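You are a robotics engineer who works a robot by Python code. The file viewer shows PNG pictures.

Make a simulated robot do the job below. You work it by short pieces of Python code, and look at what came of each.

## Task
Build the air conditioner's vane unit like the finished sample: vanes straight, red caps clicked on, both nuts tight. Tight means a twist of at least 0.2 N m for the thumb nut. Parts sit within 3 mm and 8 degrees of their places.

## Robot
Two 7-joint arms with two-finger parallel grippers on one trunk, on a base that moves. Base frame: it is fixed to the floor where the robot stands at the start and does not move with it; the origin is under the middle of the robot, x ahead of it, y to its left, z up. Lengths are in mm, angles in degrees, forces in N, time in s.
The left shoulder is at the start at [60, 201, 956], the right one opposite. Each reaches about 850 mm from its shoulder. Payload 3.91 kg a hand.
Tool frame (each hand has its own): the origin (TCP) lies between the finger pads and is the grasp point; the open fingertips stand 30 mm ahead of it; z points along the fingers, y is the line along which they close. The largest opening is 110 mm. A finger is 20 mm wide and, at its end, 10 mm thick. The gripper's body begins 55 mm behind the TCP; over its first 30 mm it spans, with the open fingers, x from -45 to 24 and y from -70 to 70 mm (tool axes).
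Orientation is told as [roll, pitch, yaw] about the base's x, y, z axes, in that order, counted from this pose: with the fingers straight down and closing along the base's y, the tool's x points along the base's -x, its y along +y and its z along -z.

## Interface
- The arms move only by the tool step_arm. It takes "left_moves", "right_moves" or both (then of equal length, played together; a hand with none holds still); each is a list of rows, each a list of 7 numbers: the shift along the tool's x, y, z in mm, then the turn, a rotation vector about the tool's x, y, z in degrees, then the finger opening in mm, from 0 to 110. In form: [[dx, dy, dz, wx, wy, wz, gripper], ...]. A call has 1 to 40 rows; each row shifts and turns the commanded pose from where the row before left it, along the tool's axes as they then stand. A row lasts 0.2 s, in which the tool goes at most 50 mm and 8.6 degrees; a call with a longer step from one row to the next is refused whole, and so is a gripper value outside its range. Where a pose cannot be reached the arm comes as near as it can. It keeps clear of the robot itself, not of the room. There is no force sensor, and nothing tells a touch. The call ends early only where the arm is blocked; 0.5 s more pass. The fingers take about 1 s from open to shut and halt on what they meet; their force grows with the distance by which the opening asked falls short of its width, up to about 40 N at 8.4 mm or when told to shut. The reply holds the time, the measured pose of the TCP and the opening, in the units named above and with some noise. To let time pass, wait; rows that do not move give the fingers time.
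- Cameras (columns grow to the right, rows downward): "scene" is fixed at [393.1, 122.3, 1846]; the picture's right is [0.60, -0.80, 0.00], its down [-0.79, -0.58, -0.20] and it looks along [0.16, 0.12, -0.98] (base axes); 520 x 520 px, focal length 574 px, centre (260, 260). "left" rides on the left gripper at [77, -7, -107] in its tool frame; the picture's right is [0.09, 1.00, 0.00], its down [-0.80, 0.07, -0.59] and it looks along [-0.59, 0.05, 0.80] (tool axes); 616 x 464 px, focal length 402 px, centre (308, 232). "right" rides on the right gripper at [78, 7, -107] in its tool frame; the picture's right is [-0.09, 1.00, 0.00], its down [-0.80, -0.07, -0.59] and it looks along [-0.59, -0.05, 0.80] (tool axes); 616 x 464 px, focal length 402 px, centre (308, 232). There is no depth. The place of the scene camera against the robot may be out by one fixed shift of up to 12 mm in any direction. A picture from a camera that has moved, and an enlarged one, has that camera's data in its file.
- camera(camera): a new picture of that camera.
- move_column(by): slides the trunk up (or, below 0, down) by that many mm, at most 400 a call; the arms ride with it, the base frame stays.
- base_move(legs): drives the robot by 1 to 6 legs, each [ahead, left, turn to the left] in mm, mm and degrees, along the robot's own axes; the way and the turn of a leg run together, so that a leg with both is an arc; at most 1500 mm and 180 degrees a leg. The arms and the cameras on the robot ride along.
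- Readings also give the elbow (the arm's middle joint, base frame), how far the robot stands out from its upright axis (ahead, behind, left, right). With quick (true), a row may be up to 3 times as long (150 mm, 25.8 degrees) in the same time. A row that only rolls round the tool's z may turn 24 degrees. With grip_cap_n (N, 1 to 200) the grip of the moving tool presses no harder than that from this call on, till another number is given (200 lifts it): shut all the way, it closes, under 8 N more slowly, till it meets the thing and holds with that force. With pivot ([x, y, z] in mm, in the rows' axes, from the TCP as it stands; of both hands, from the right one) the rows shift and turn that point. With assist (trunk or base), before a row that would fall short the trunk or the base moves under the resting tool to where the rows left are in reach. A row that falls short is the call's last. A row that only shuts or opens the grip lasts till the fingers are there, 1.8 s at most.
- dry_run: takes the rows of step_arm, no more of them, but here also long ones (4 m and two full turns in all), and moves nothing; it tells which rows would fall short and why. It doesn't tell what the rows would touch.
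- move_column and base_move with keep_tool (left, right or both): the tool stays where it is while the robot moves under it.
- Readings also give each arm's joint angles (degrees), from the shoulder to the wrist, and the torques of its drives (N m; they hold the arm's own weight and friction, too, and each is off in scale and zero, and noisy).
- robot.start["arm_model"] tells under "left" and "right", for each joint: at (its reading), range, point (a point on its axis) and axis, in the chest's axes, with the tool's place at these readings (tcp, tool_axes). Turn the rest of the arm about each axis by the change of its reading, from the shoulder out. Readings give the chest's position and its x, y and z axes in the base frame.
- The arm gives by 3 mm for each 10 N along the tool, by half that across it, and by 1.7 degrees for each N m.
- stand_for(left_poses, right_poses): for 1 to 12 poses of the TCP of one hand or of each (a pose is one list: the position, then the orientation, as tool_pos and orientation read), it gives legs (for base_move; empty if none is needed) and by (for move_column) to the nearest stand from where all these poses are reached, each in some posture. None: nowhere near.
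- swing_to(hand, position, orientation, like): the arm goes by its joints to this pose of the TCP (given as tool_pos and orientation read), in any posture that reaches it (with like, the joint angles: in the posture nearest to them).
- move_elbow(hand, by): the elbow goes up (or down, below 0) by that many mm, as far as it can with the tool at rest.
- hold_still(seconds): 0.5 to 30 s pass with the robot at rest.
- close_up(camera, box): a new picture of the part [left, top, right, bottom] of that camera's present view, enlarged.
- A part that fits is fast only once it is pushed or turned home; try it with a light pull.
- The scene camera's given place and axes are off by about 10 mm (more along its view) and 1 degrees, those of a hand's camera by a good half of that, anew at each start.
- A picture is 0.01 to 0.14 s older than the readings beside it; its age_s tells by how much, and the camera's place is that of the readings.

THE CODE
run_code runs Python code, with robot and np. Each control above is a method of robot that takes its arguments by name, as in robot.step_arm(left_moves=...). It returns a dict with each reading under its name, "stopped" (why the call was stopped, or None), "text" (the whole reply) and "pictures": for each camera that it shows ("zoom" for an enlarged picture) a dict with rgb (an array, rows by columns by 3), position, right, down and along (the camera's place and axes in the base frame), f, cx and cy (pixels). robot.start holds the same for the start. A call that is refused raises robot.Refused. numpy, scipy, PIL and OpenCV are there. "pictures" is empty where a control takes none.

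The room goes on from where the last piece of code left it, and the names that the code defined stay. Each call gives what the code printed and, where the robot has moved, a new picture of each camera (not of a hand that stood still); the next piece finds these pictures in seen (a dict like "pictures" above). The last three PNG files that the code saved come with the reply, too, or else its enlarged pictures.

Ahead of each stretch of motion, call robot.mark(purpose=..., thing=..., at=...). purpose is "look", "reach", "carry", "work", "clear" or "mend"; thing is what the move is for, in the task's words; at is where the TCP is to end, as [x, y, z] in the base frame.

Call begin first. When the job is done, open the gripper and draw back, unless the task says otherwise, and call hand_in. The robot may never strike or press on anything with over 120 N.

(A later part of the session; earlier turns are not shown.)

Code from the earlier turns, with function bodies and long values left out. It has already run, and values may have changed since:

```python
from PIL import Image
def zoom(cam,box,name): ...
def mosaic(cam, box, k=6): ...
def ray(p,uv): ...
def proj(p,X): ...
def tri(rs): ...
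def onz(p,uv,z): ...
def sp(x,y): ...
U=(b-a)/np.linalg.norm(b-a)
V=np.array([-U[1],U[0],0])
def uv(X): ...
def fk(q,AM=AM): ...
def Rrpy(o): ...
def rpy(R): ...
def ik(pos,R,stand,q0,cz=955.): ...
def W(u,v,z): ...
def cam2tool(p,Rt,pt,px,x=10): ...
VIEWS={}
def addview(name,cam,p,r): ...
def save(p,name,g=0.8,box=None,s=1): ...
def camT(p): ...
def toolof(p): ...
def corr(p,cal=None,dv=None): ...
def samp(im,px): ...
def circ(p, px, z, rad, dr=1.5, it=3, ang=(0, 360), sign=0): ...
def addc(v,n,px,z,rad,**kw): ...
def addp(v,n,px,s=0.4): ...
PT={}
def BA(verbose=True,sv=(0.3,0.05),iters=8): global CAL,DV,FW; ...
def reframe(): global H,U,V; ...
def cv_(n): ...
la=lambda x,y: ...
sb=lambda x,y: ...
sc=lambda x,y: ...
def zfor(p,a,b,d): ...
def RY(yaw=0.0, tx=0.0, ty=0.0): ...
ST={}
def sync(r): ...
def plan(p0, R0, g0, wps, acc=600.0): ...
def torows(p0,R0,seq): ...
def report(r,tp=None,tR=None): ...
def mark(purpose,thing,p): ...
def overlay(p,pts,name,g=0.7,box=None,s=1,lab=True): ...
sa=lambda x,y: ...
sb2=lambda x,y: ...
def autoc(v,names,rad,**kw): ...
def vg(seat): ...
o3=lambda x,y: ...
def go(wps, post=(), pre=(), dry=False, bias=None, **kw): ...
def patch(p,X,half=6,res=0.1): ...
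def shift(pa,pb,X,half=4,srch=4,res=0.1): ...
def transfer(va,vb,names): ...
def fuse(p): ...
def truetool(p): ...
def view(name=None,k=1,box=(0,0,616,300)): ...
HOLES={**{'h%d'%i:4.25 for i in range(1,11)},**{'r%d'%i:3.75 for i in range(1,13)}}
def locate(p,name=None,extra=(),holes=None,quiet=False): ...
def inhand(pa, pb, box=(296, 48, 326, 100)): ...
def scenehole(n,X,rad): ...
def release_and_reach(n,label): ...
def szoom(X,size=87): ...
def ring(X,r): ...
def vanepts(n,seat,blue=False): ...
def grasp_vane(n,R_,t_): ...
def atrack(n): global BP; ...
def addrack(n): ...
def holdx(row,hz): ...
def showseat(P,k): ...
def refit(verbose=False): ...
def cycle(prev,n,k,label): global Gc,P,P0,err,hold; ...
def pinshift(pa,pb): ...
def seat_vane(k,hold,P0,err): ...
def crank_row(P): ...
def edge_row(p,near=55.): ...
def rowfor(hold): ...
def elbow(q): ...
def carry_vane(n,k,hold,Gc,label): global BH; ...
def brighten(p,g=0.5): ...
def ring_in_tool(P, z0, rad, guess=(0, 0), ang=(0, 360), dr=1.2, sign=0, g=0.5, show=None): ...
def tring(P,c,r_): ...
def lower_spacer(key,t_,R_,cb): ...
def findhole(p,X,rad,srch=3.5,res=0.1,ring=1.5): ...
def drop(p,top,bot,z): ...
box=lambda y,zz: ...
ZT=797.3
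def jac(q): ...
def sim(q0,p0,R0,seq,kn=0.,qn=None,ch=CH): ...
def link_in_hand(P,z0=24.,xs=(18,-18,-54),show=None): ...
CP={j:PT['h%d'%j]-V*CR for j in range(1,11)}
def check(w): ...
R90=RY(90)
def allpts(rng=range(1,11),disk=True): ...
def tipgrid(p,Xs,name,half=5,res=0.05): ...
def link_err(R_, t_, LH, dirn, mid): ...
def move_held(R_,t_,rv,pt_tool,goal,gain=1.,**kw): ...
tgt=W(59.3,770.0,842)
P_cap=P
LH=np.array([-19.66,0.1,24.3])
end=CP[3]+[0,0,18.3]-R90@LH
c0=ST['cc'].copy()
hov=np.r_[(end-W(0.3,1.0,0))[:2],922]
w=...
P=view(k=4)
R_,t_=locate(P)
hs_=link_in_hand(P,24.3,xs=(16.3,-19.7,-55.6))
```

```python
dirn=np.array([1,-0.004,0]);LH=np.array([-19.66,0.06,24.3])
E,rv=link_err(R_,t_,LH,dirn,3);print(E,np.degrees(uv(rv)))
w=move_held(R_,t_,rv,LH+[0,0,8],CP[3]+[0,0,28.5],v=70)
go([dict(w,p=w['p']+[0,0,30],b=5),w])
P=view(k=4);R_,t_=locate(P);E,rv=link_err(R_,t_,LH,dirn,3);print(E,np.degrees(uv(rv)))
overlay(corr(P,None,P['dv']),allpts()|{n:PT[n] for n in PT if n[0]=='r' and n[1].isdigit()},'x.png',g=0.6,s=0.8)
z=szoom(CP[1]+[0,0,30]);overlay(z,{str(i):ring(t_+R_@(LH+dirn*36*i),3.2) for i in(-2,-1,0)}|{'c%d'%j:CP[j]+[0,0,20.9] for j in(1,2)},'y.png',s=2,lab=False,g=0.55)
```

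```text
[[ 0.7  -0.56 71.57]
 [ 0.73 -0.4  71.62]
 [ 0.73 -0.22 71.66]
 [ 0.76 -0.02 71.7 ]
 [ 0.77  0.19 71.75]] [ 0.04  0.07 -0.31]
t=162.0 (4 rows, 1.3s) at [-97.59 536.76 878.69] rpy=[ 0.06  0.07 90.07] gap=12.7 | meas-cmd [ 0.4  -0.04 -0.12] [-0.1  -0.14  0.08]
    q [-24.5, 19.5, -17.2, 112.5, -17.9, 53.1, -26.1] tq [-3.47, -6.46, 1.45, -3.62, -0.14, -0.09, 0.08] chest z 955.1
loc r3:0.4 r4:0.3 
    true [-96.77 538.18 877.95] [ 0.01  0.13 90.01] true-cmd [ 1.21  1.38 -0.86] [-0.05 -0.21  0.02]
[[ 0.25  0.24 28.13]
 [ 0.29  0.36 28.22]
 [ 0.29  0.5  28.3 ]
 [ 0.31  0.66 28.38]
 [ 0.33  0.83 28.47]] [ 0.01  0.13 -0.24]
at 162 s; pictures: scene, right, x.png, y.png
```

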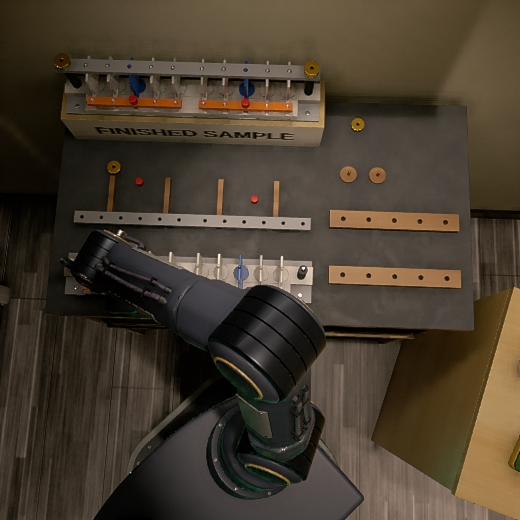

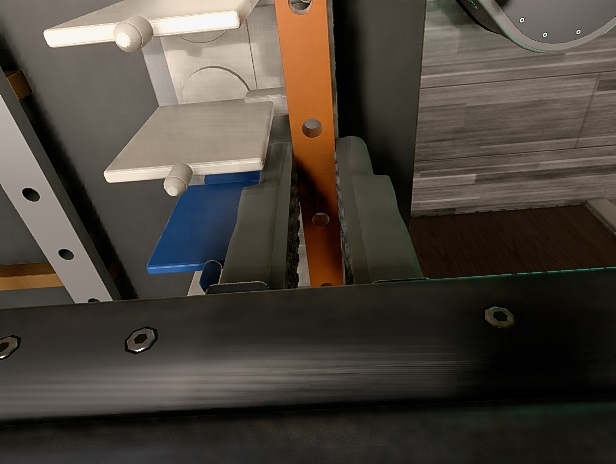

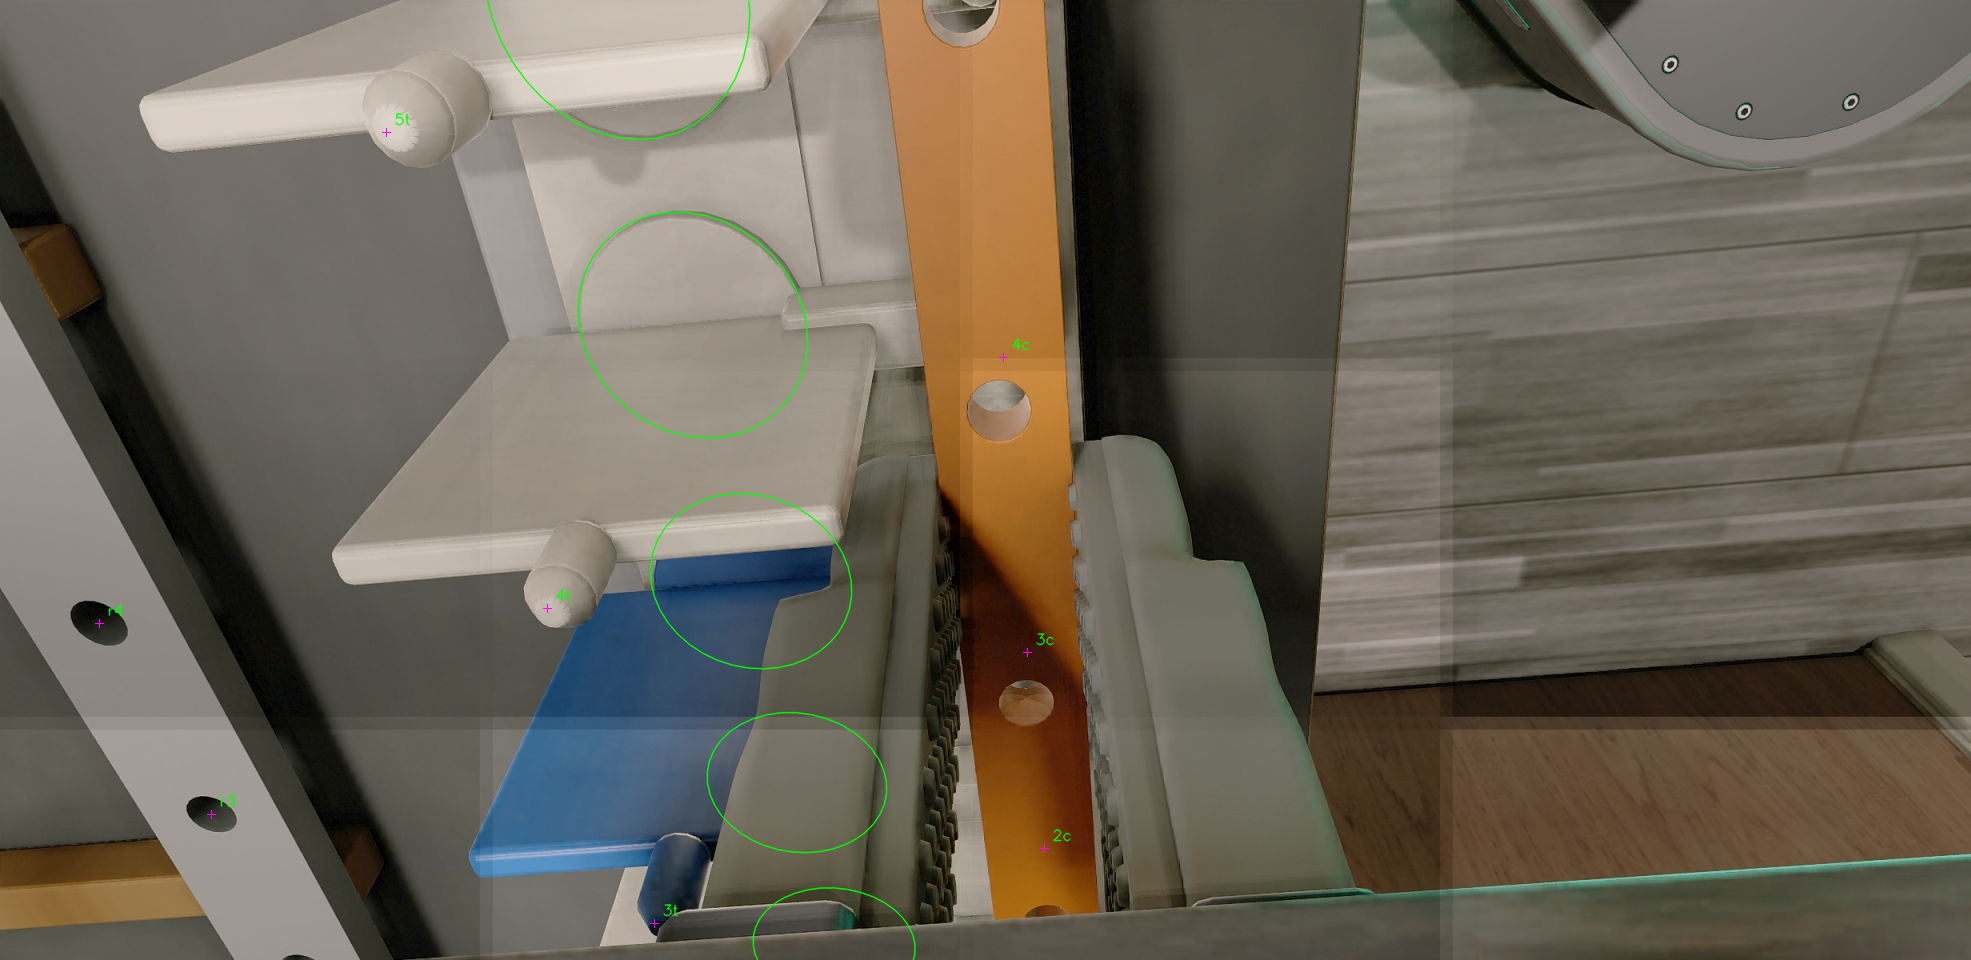

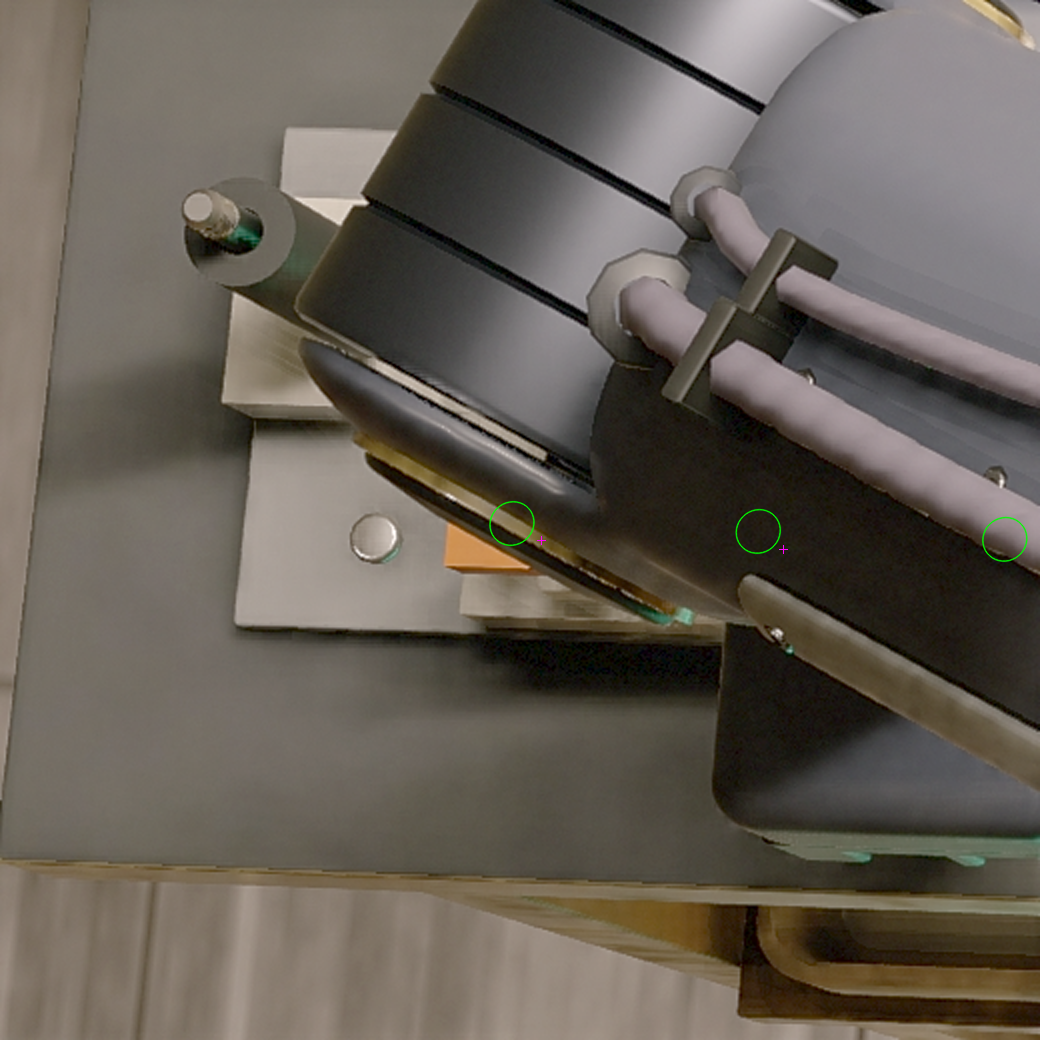

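```python
w=move_held(R_,t_,rv*0.8,LH+[0,0,8],CP[3]+[0,0,10.3-0.3],gain=0.8,v=22)
go([w])
P=view(k=3);R_,t_=locate(P);E,rv=link_err(R_,t_,LH,dirn,3);print(E,np.degrees(uv(rv)))
overlay(corr(P,None,P['dv']),allpts()|{'a':ring(t_+R_@LH,3.2),'b':ring(t_+R_@(LH+dirn*36),3.2)},'x.png',g=0.6,lab=False)
# the caps' size and places
pc=corr(P_cap,None,P_cap['dv']);S=corr(VIEWS['S0'])
for z in (808.3,809.3):
    q,rr,e,X=circ(pc,np.array((1428,153)),z,7,dr=0.8,ang=(100,260));print('cap2 hand',uv(X),rr,e)
q,rr,e,X=circ(pc,np.array((1405,130)),ZT,7,dr=0.8,ang=(10,100));print('cap2 foot',uv(X),rr,e)
```

```text
t=163.2 (5 rows, 1.2s) at [-98.54 537.18 859.78] rpy=[ 0.01  0.09 89.65] gap=12.7 | meas-cmd [-0.37  0.83 -0.69] [-0.05 -0.26 -0.15]
    q [-23.6, 21.6, -17.4, 113.6, -18.0, 49.7, -25.6] tq [-1.89, -5.89, 0.79, -2.43, -0.16, 0.01, -0.05] chest z 955.4
loc r3:0.1 
    true [-98.04 538.36 859.65] [ 0.04  0.18 89.49] true-cmd [ 0.12  2.01 -0.83] [-0.09 -0.36 -0.31]
[[-0.99  1.23  9.75]
 [-0.96  1.02  9.86]
 [-0.95  0.83  9.98]
 [-0.93  0.67 10.09]
 [-0.92  0.51 10.2 ]] [0.04 0.18 0.28]
code16:13: RuntimeWarning: invalid value encountered in cast
  q=((proj(p,X)-[x0,y0])*s-.5)*16;cv2.polylines(im,[q.astype(np.int32)],False,(0,255,0),1,cv2.LINE_AA,4);continue
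cap2 hand [ 93.58 719.5  808.3 ] 6.839419142103267 0.004043404288707642
cap2 hand [ 93.84 719.88 809.3 ] 6.797075134210003 0.029332904710183794
cap2 foot [ 93.52 719.43 797.3 ] 6.984067978344419 0.006484874032027577
at 163 s; pictures: scene, right, x.png
```

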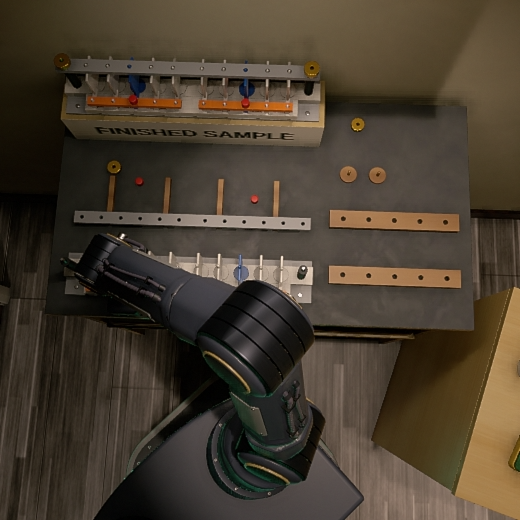

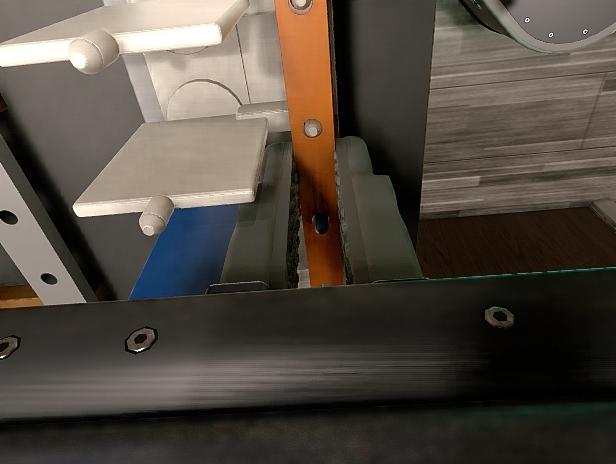

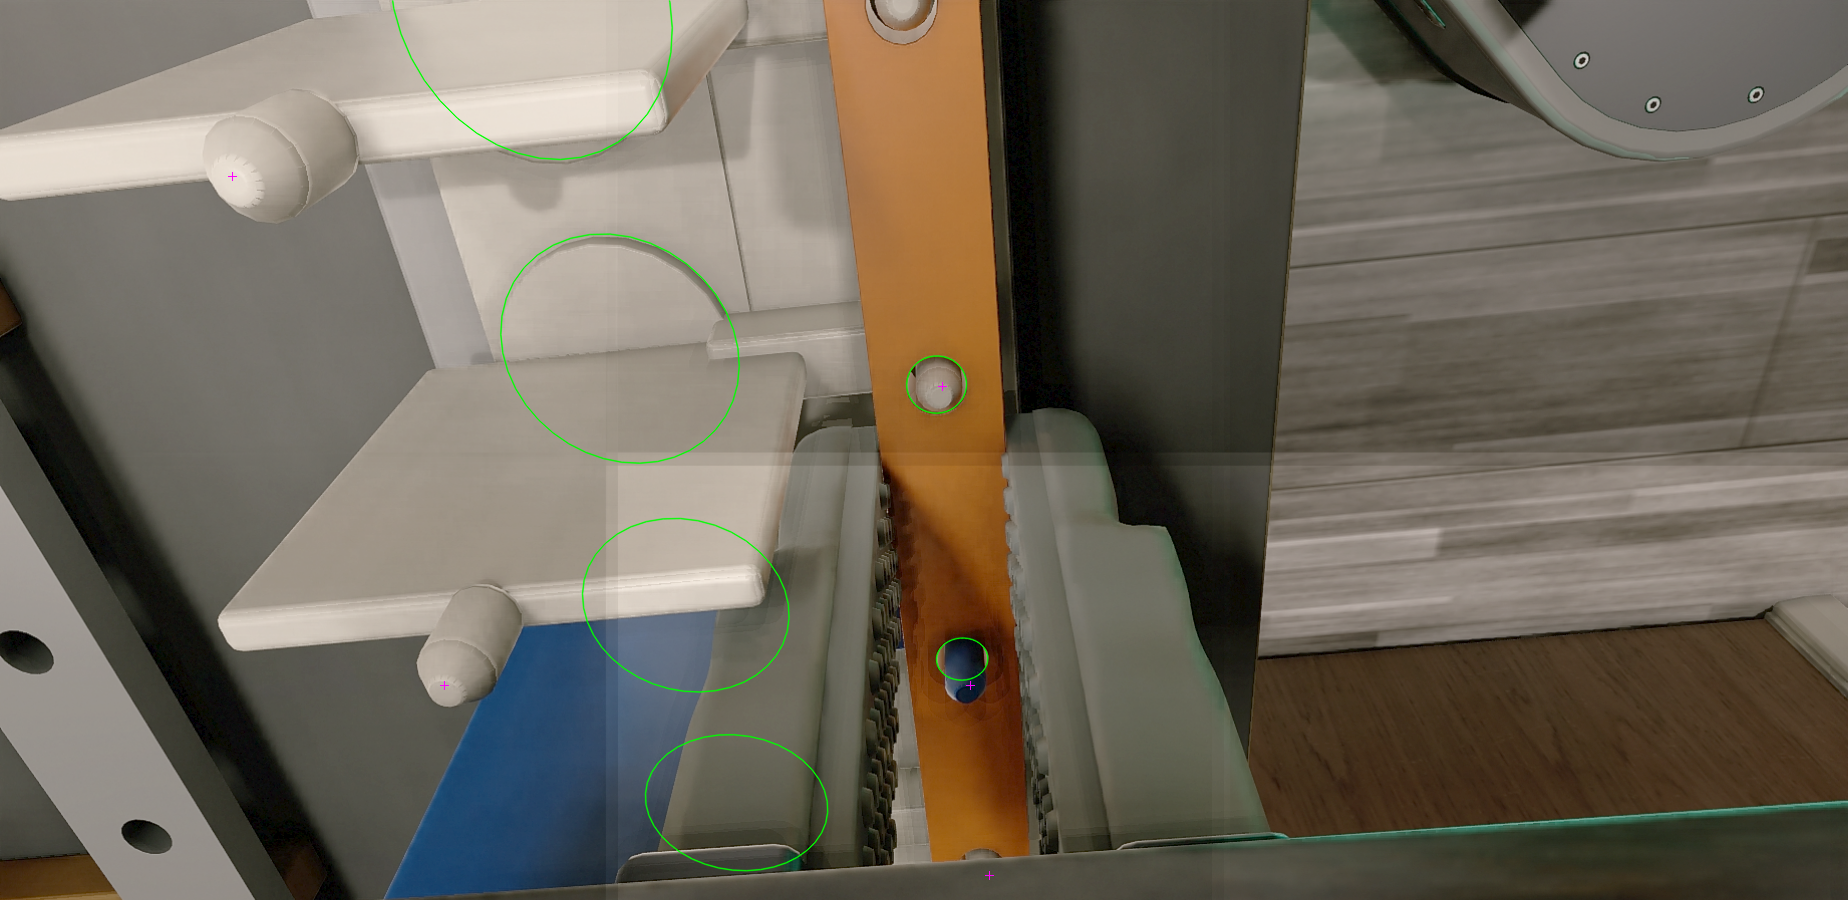

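```python
CAP={'1':W(-125.5,745.7,ZT),'2':W(93.55,719.45,ZT)};CH_=11.0
c=ST['cc'].copy();g=CAP['1']+[0,0,32.5]
mark('clear','orange link',c+[0,0,70]);go([],post=[20])
mark('reach','red cap',g)
hv=g+[0,0,24]-W(0.5,0.8,-0.5)
w=[dict(p=c+[0,0,40],v=120),dict(p=c+[0,0,80],b=14,g=26,v=180),dict(p=W(-112,650,938),R=RY(45),b=30),dict(p=np.r_[hv[:2],900],R=RY(0),b=25),dict(p=hv,v=120)]
check(w);go(w)
def cap_in_tool(P,zt,guess=(0,0),dr=1.5):
    c,rr,e=ring_in_tool(P,zt+0.6,6.95,guess=guess,ang=(105,255),dr=dr,g=0.8)
    cb,rb,eb=ring_in_tool(P,zt+CH_,7.0,guess=c[:2],ang=(-70,70),dr=1.0,g=0.8)
    print('  cap far rim',c,round(e,3),'foot',cb,round(eb,3));return c,cb
P=view(k=4);R_,t_=locate(P)
zt=t_[2]-ZT-CH_;c,cb=cap_in_tool(P,zt,guess=(R_.T@(CAP['1']-t_))[:2])
overlay(corr(P),{'a':tring(P,c,6.95),'b':tring(P,cb,7)},'x.png',g=0.7,s=0.8)
SV=mosaic('scene',[55,235,325,305],5);SV['cam']='scene';overlay(corr(SV),allpts(disk=False),'y.png',lab=False,s=1.4)
```

```text
t=164.0 (1 rows, 0.8s) at [-98.29 538.28 859.38] rpy=[ 0.11 -0.36 89.58] gap=20.0 | meas-cmd [-0.12  1.93 -1.1 ] [-0.15  0.18 -0.21]
    q [-23.4, 21.4, -17.3, 114.0, -17.9, 49.2, -25.8] tq [-3.22, -6.57, 1.46, -3.32, -0.06, -0.06, 0.02] chest z 955.3
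20 rows; end [-11.  45. -33.  72.   3.  64.  31.] max/row [1.4 2.8 1.7 3.6 2.1 5.2 5.3] min elbow z 1197
20 every row is in reach
t=168.4 (20 rows, 4.4s) at [-125.31  747.19  853.57] rpy=[ 0.13  0.08 -0.1 ] gap=25.8 | meas-cmd [ 0.69  2.29 -0.73] [-0.08  0.13 -0.1 ]
    q [-10.5, 44.6, -32.5, 71.5, 3.3, 64.0, 30.4] tq [-5.63, -11.62, -0.09, -4.29, -0.04, -0.05, -0.01] chest z 955.4
loc  
    true [-125.42  746.43  853.49] [ 0.12  0.09 -0.14] true-cmd [ 0.58  1.53 -0.81] [-0.09  0.12 -0.14]
  cap far rim [-0.57  0.24 45.79] 0.061 foot [-0.43  0.19 56.19] 0.02
at 168 s; pictures: scene, right, x.png, y.png
```

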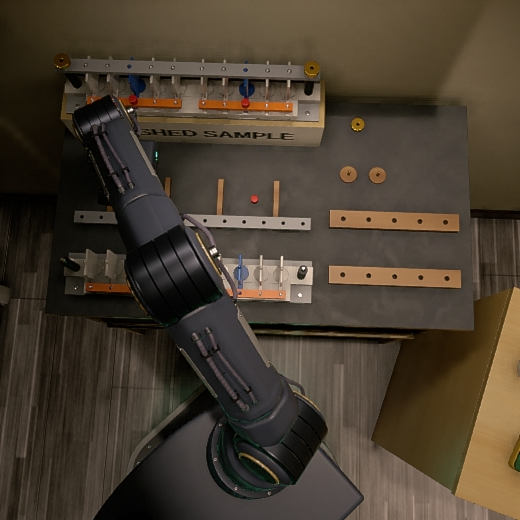

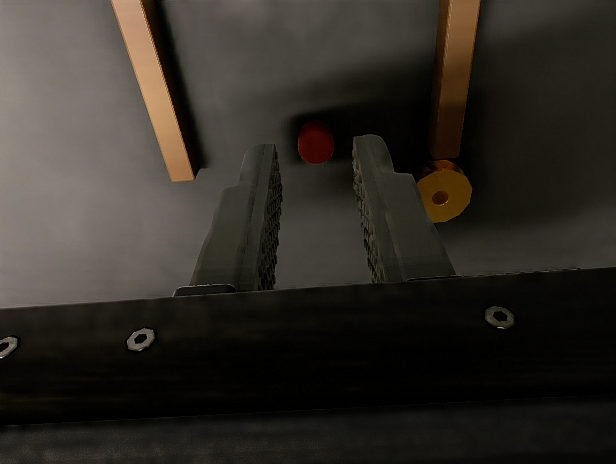

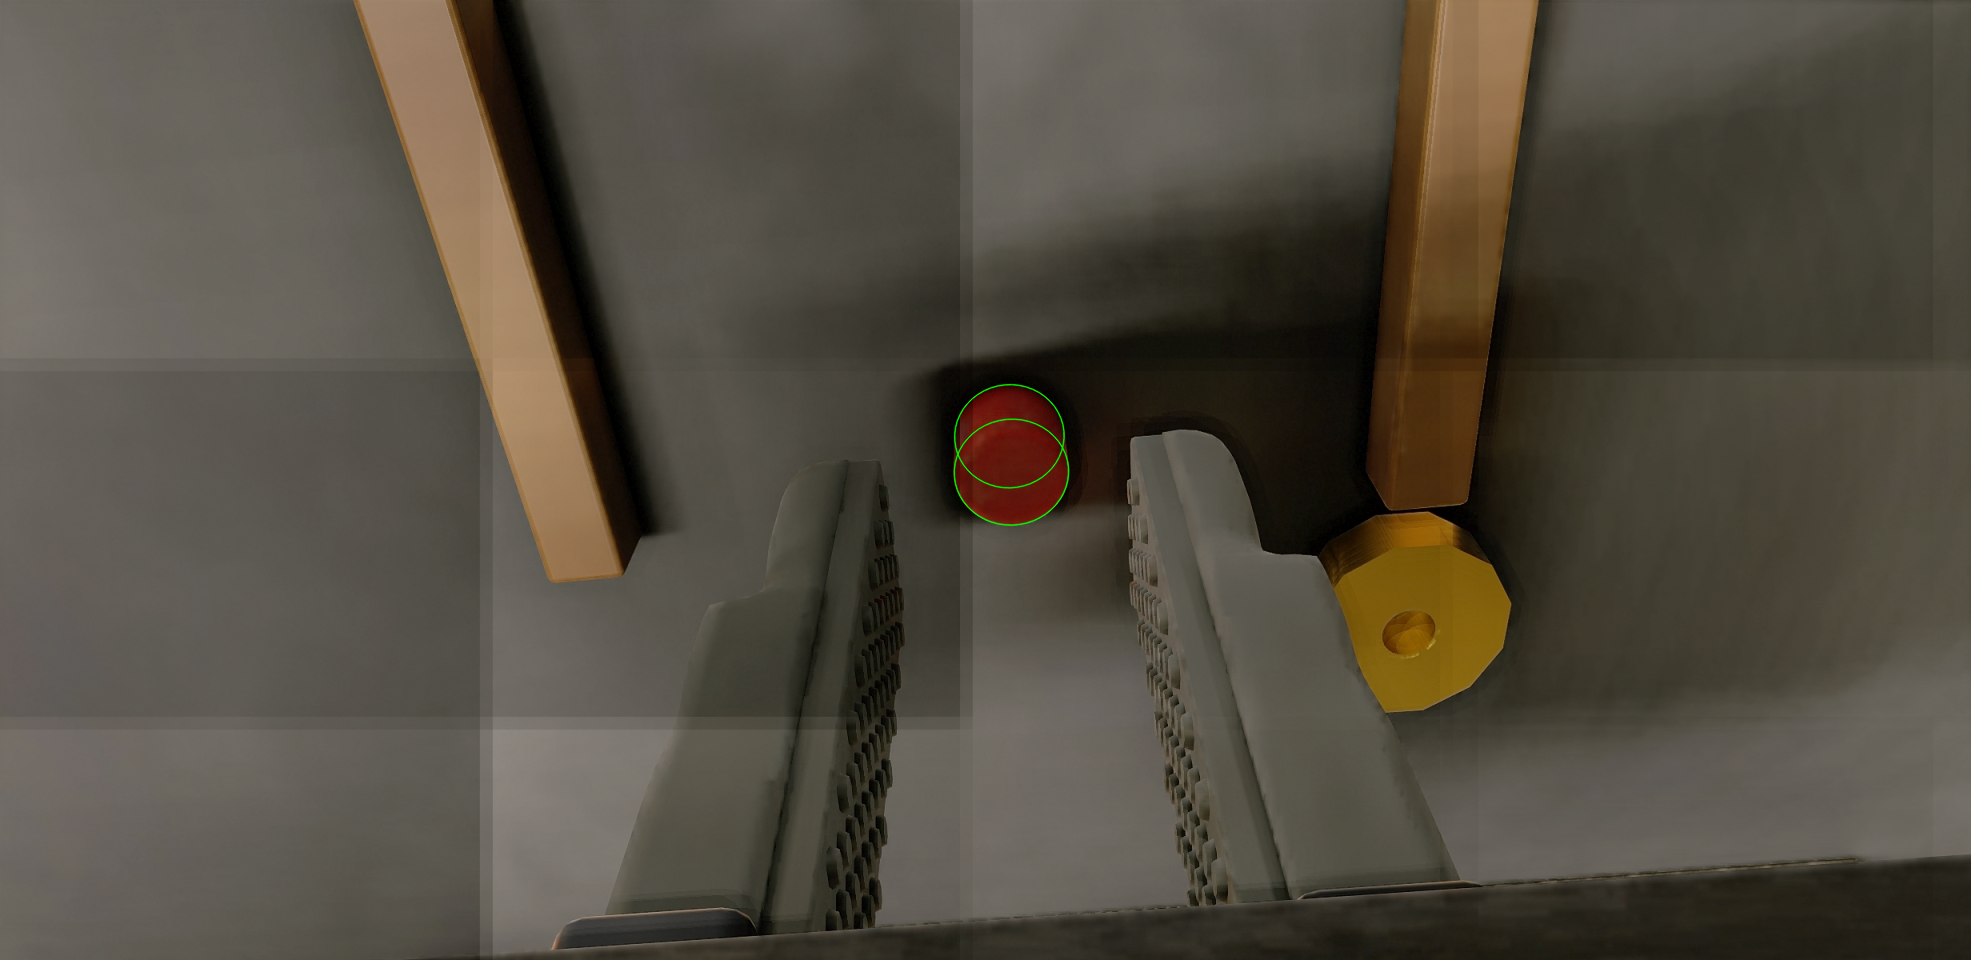

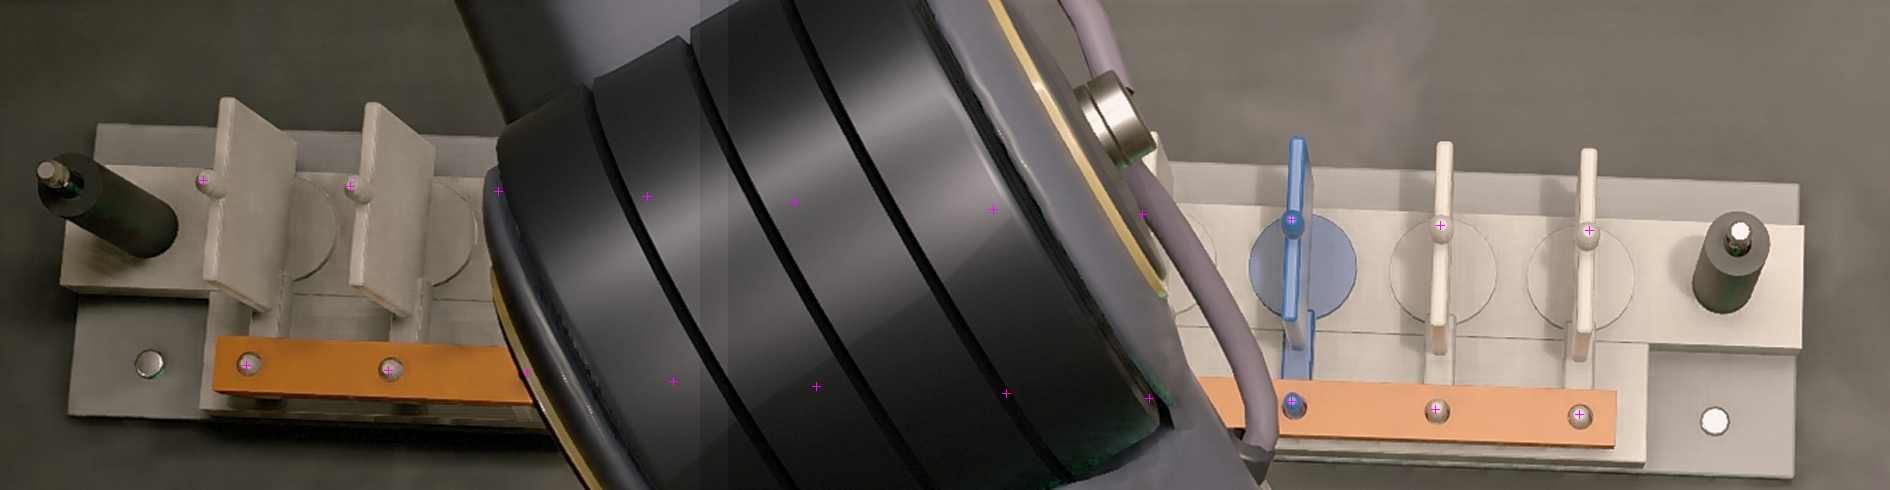

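```python
VIEWS['hovCap1']=P
go([dict(p=ST['cc']+R_@[-0.45,0.2,23.2],v=60)],post=[0])
P=view(k=4,box=(240,90,400,220))
def cap_fit(P,z0=22.):
    # top z from the far rim and the foot together (cap taken as upright in the tool)
    best=None
    for zt in (z0-1.5,z0,z0+1.5):
        c,rr,e=ring_in_tool(P,zt+0.6,6.95,ang=(125,235),dr=1.6,g=0.8);cb,rb,eb=ring_in_tool(P,zt+CH_,7.0,guess=c[:2],ang=(-55,55),dr=1.2,g=0.8)
        print('  ',zt,c,round(e,3),cb,round(eb,3))
    return c,cb
c,cb=cap_fit(P)
overlay(corr(P),{'a':tring(P,c,6.95),'b':tring(P,cb,7)},'y.png',g=0.6,s=2)
c0=ST['cc'].copy();end=CP[3]+[0,0,18.5+33]
mark('carry','red cap onto the left blue pin',end)
hov=CP[3]+[0,0,25+33+22]-W(0.5,0.8,-0.5)
w=[dict(p=c0+[0,0,20],v=70,b=6),dict(p=W(-123,690,938),b=35,v=200),dict(p=np.r_[hov[:2],938],b=15,v=200),dict(p=hov,v=100)]
check(w);go(w)
P=view(k=4);R_,t_=locate(P);c,cb=cap_fit(P)
overlay(corr(P,None,P['dv']),allpts()|{'a':ring(t_+R_@c,6.95),'b':ring(t_+R_@cb,7)},'x.png',g=0.6,s=0.8)
```

```text
t=170.1 (4 rows, 1.7s) at [-126.32  746.59  829.87] rpy=[ 0.24  0.15 -0.02] gap=12.4 | meas-cmd [-0.07  1.27 -1.23] [-0.15  0.24 -0.02]
    q [-9.4, 46.4, -32.0, 72.6, 3.8, 61.0, 30.1] tq [-5.74, -11.57, -0.24, -4.24, -0.06, 0.03, 0.03] chest z 955.4
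   20.5 [ 0.93  0.02 21.1 ] 0.042 [ 0.83 -0.09 31.5 ] 0.018
   22.0 [ 0.   -0.01 22.6 ] 0.037 [ 0.16 -0.14 33.  ] 0.021
   23.5 [-0.92 -0.03 24.1 ] 0.023 [-0.5  -0.17 34.5 ] 0.02
12 rows; end [-42.  23. -36. 108.  -8.  56.  57.] max/row [5.9 4.4 1.2 7.2 2.2 3.7 5.9] min elbow z 1189
12 every row is in reach
t=172.8 (12 rows, 2.7s) at [-120.52  538.56  897.76] rpy=[-0.21  0.05 -0.04] gap=12.4 | meas-cmd [-3.37  1.75 -0.05] [-0.05 -0.21 -0.04]
    q [-40.9, 23.3, -34.9, 107.5, -8.3, 56.4, 57.4] tq [-3.43, -6.03, 0.75, -4.05, -0.1, -0.06, 0.03] chest z 955.4
loc  
    true [-119.77  538.5   898.13] [-0.26  0.03 -0.16] true-cmd [-2.62  1.68  0.32] [-0.03 -0.26 -0.16]
   20.5 [ 1.02 -0.01 21.1 ] 0.04 [ 0.84 -0.07 31.5 ] 0.019
   22.0 [ 0.1  -0.05 22.6 ] 0.032 [ 0.18 -0.11 33.  ] 0.017
   23.5 [-0.83 -0.08 24.1 ] 0.027 [-0.49 -0.14 34.5 ] 0.02
at 173 s; pictures: scene, right, y.png, x.png
```

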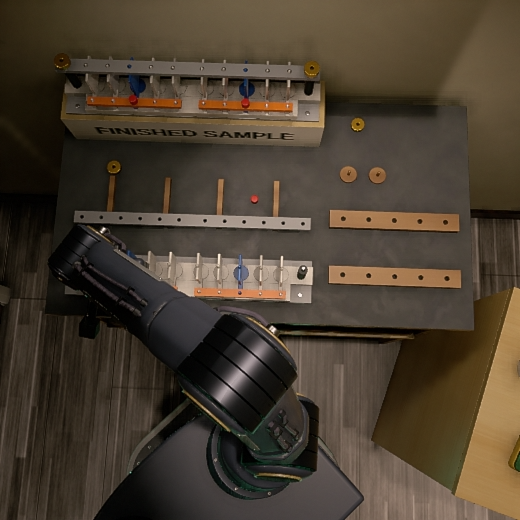

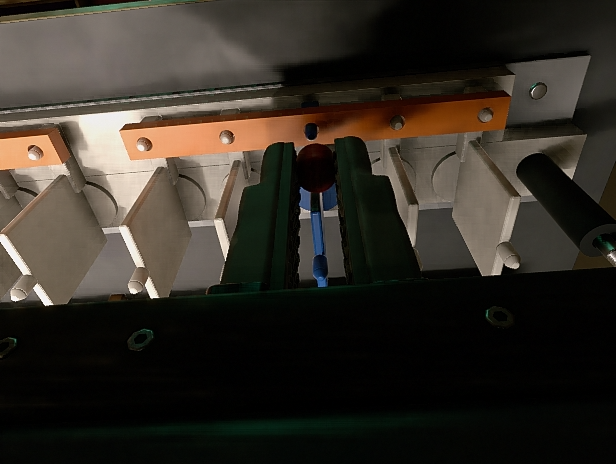

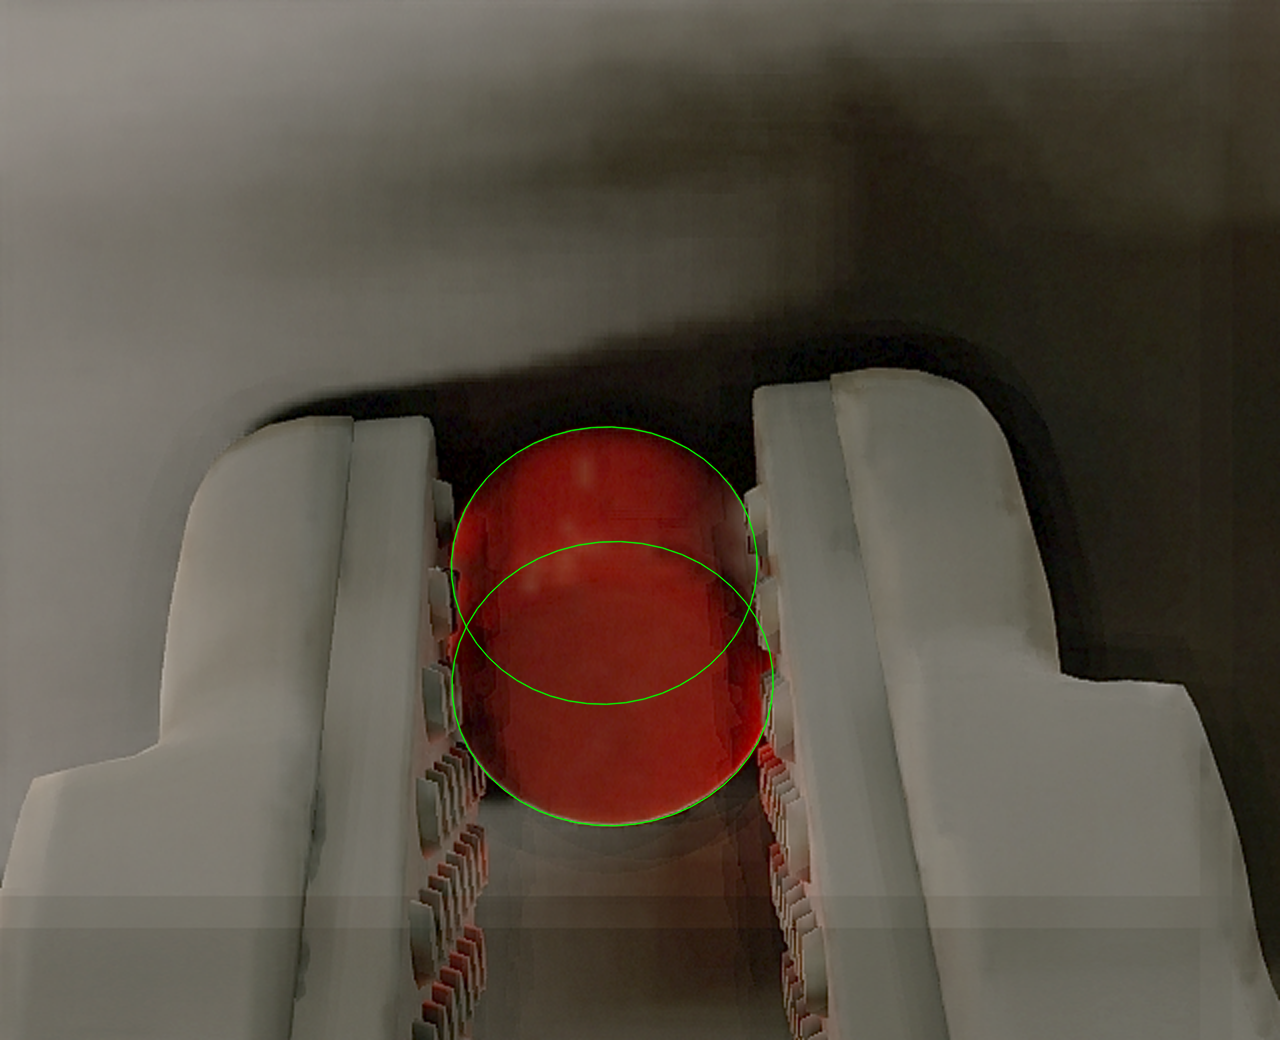

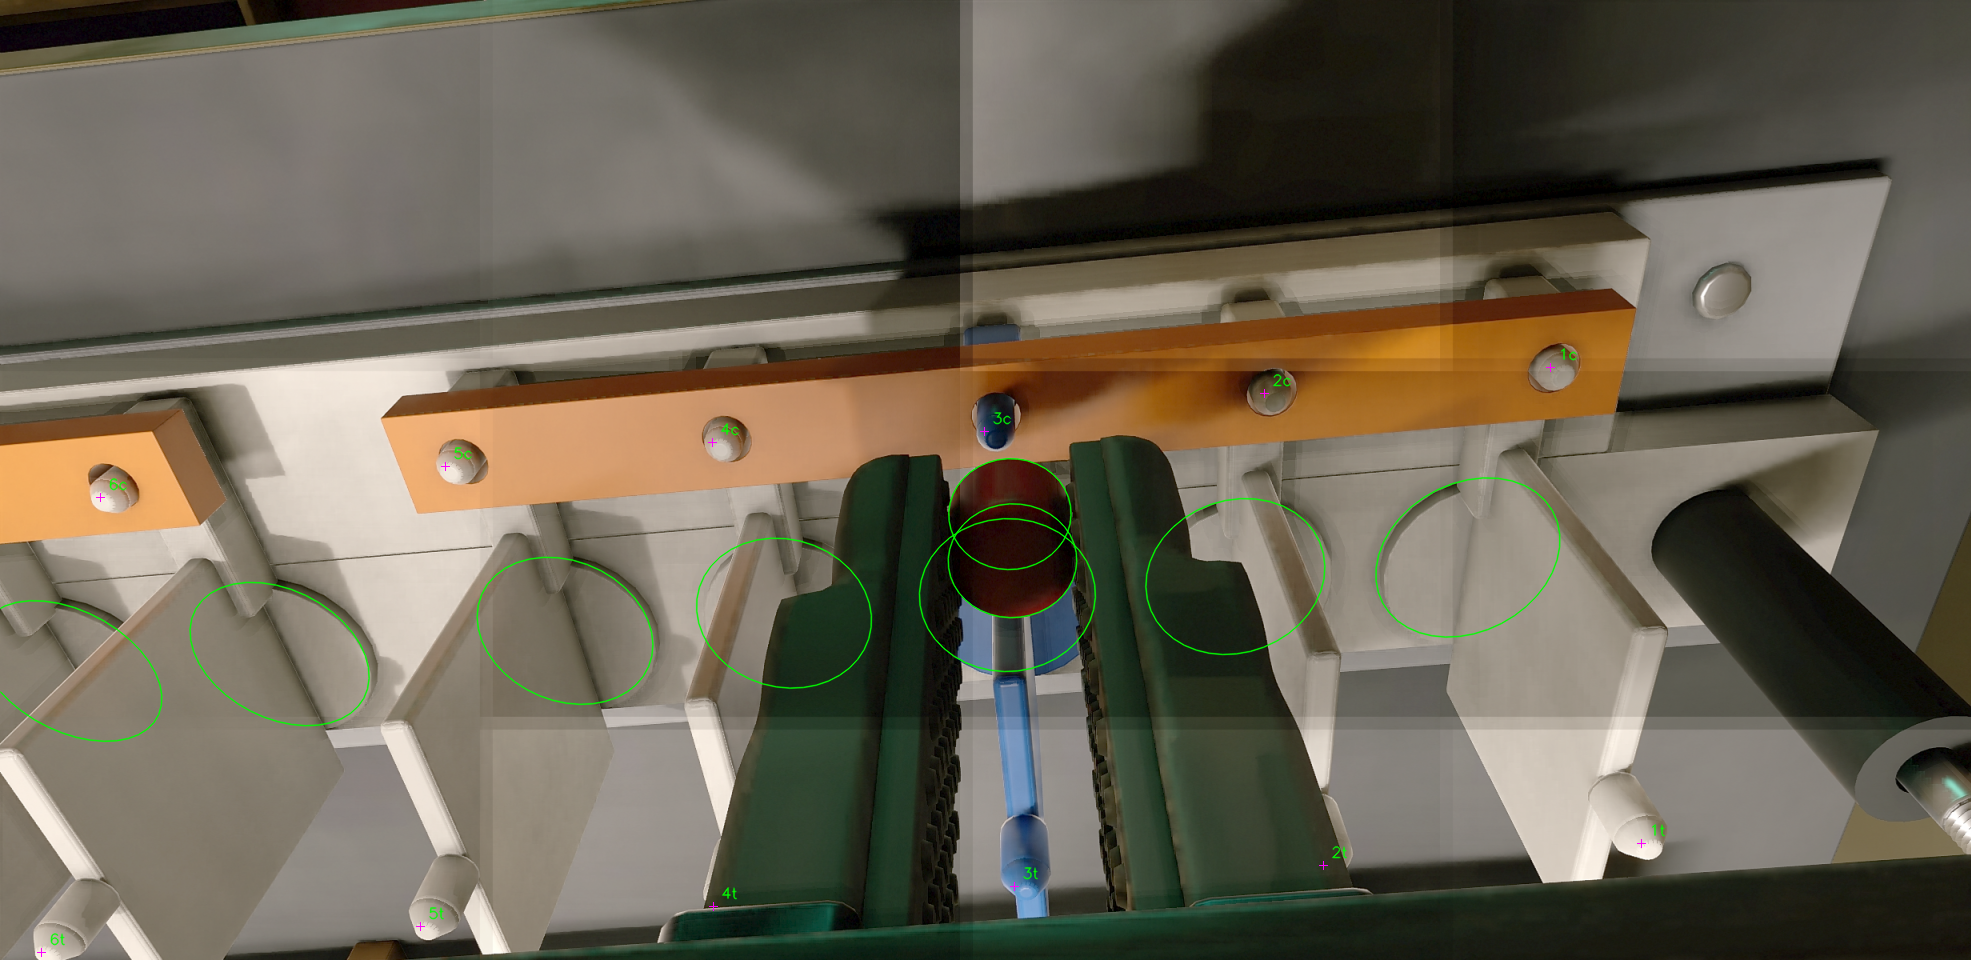

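```python
def tips_pnp(P,picks):
    # picks: name -> (3D point, pixel)
    ex=[]
    for n,(X,px) in picks.items():PT['_'+n]=X;ex.append(('_'+n,np.array(px,float),0.3))
    R_,t_=locate(P,extra=ex)
    for n in picks:del PT['_'+n]
    return R_,t_
ct=lambda j:CP[j]+[0,0,25 if j in(3,8) else 20.9];tt=lambda j:PT['h%d'%j]+[0,0,68.7]
pk={'1c':(ct(1),(1556,373)),'2c':(ct(2),(1276,397)),'3c':(ct(3),(997,437)),'4c':(ct(4),(720,445)),'5c':(ct(5),(451,468)),'3t':(tt(3),(1027,891)),'5t':(tt(5),(428,929)),'1t':(tt(1),(1648,849)),'bolt':(PT['bolt1'],(1723,291))}
R_,t_=tips_pnp(P,{n:(X,(np.array(q)+.5)/0.8) for n,(X,q) in pk.items()})
pc=corr(P,None,P['dv'])
A=tipgrid(brighten(pc,0.7),[ct(j) for j in range(1,6)]+[tt(3)],'',half=6,res=0.04);Image.fromarray(A).save('x.png')
CB=np.array([0.25,-0.1,32.8]);print('cap foot - pin tip',uv(t_+R_@CB-ct(3)))
```

```text
loc _1c:3.0 _2c:2.5 _3c:3.7 _4c:0.3 _5c:1.9 _3t:3.3 _5t:0.8 _1t:1.7 _bolt:2.1 
    true [-118.71  538.01  897.71] [-0.29 -0.03 -0.07] true-cmd [-1.56  1.2  -0.09] [ 0.03 -0.29 -0.07]
cap foot - pin tip [-1.79  0.17 22.61]
at 173 s; pictures: x.png
```

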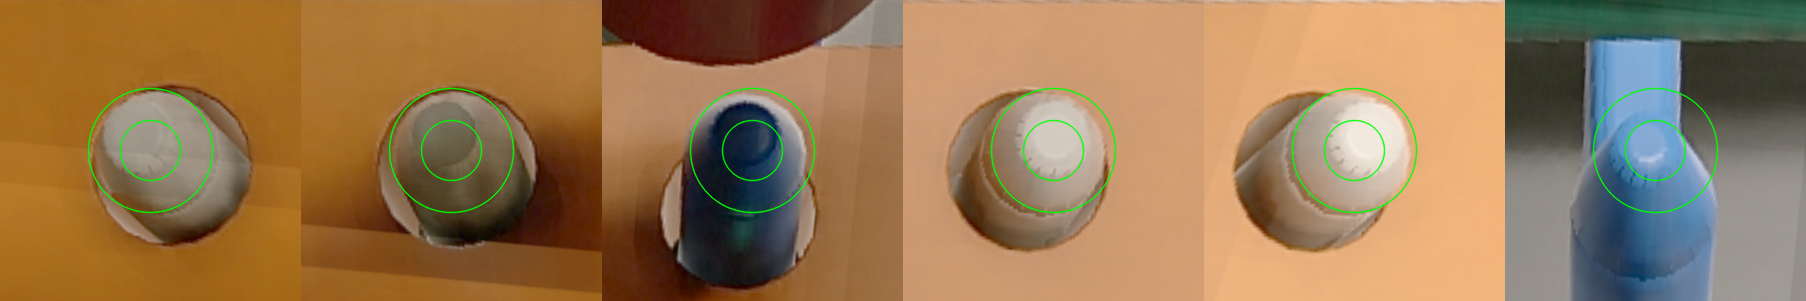

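```python
PIN=ct(3)+W(-0.28,0.35,0);Pref=P;pref=corr(P,None,P['dv'])
def track(P,pref,Xs,half=3.5):
    # pose of view P from small patches that a nearby reference view has located
    pc=corr(P);pk={}
    for i,X in enumerate(Xs):
        q=proj(pc,X)/(P['f']/402.1)
        if not(18<q[0]<598 and 15<q[1]<270):continue
        s,c=shift(pref,pc,X,half=half,srch=3.5,res=0.05)
        if c>0.6:pk['t%d'%i]=(X,proj(pc,X+U*s[0]+V*s[1]))
    return tips_pnp(P,pk)
err=t_+R_@CB-PIN;c=ST['cc']-err+[0,0,2.5]
go([dict(p=c+[0,0,12],v=50,b=3),dict(p=c,v=50)])
LM=[ct(1),ct(2),ct(4),ct(5),PT['bolt1']]
P=view(k=4);R_,t_=track(P,pref,LM);print('cap foot - pin tip',uv(t_+R_@CB-PIN))
overlay(corr(P,None,P['dv']),allpts(disk=False)|{'b':ring(t_+R_@CB,7)},'x.png',g=0.6,s=0.8)
```

```text
t=173.7 (3 rows, 0.9s) at [-115.26  539.57  877.47] rpy=[-0.2  -0.03 -0.07] gap=12.4 | meas-cmd [ 0.38  2.57 -0.24] [ 0.03 -0.2  -0.07]
    q [-40.7, 25.3, -36.3, 109.7, -6.8, 52.2, 55.8] tq [-3.09, -6.2, 0.71, -3.64, -0.07, -0.06, 0.08] chest z 955.2
loc _t0:0.4 _t1:0.3 _t2:0.5 _t3:0.0 _t4:0.5 
    true [-116.02  537.66  877.22] [-0.24 -0.03 -0.08] true-cmd [-0.38  0.66 -0.48] [ 0.03 -0.24 -0.08]
cap foot - pin tip [ 1.15 -0.54  2.11]
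at 174 s; pictures: scene, right, x.png
```

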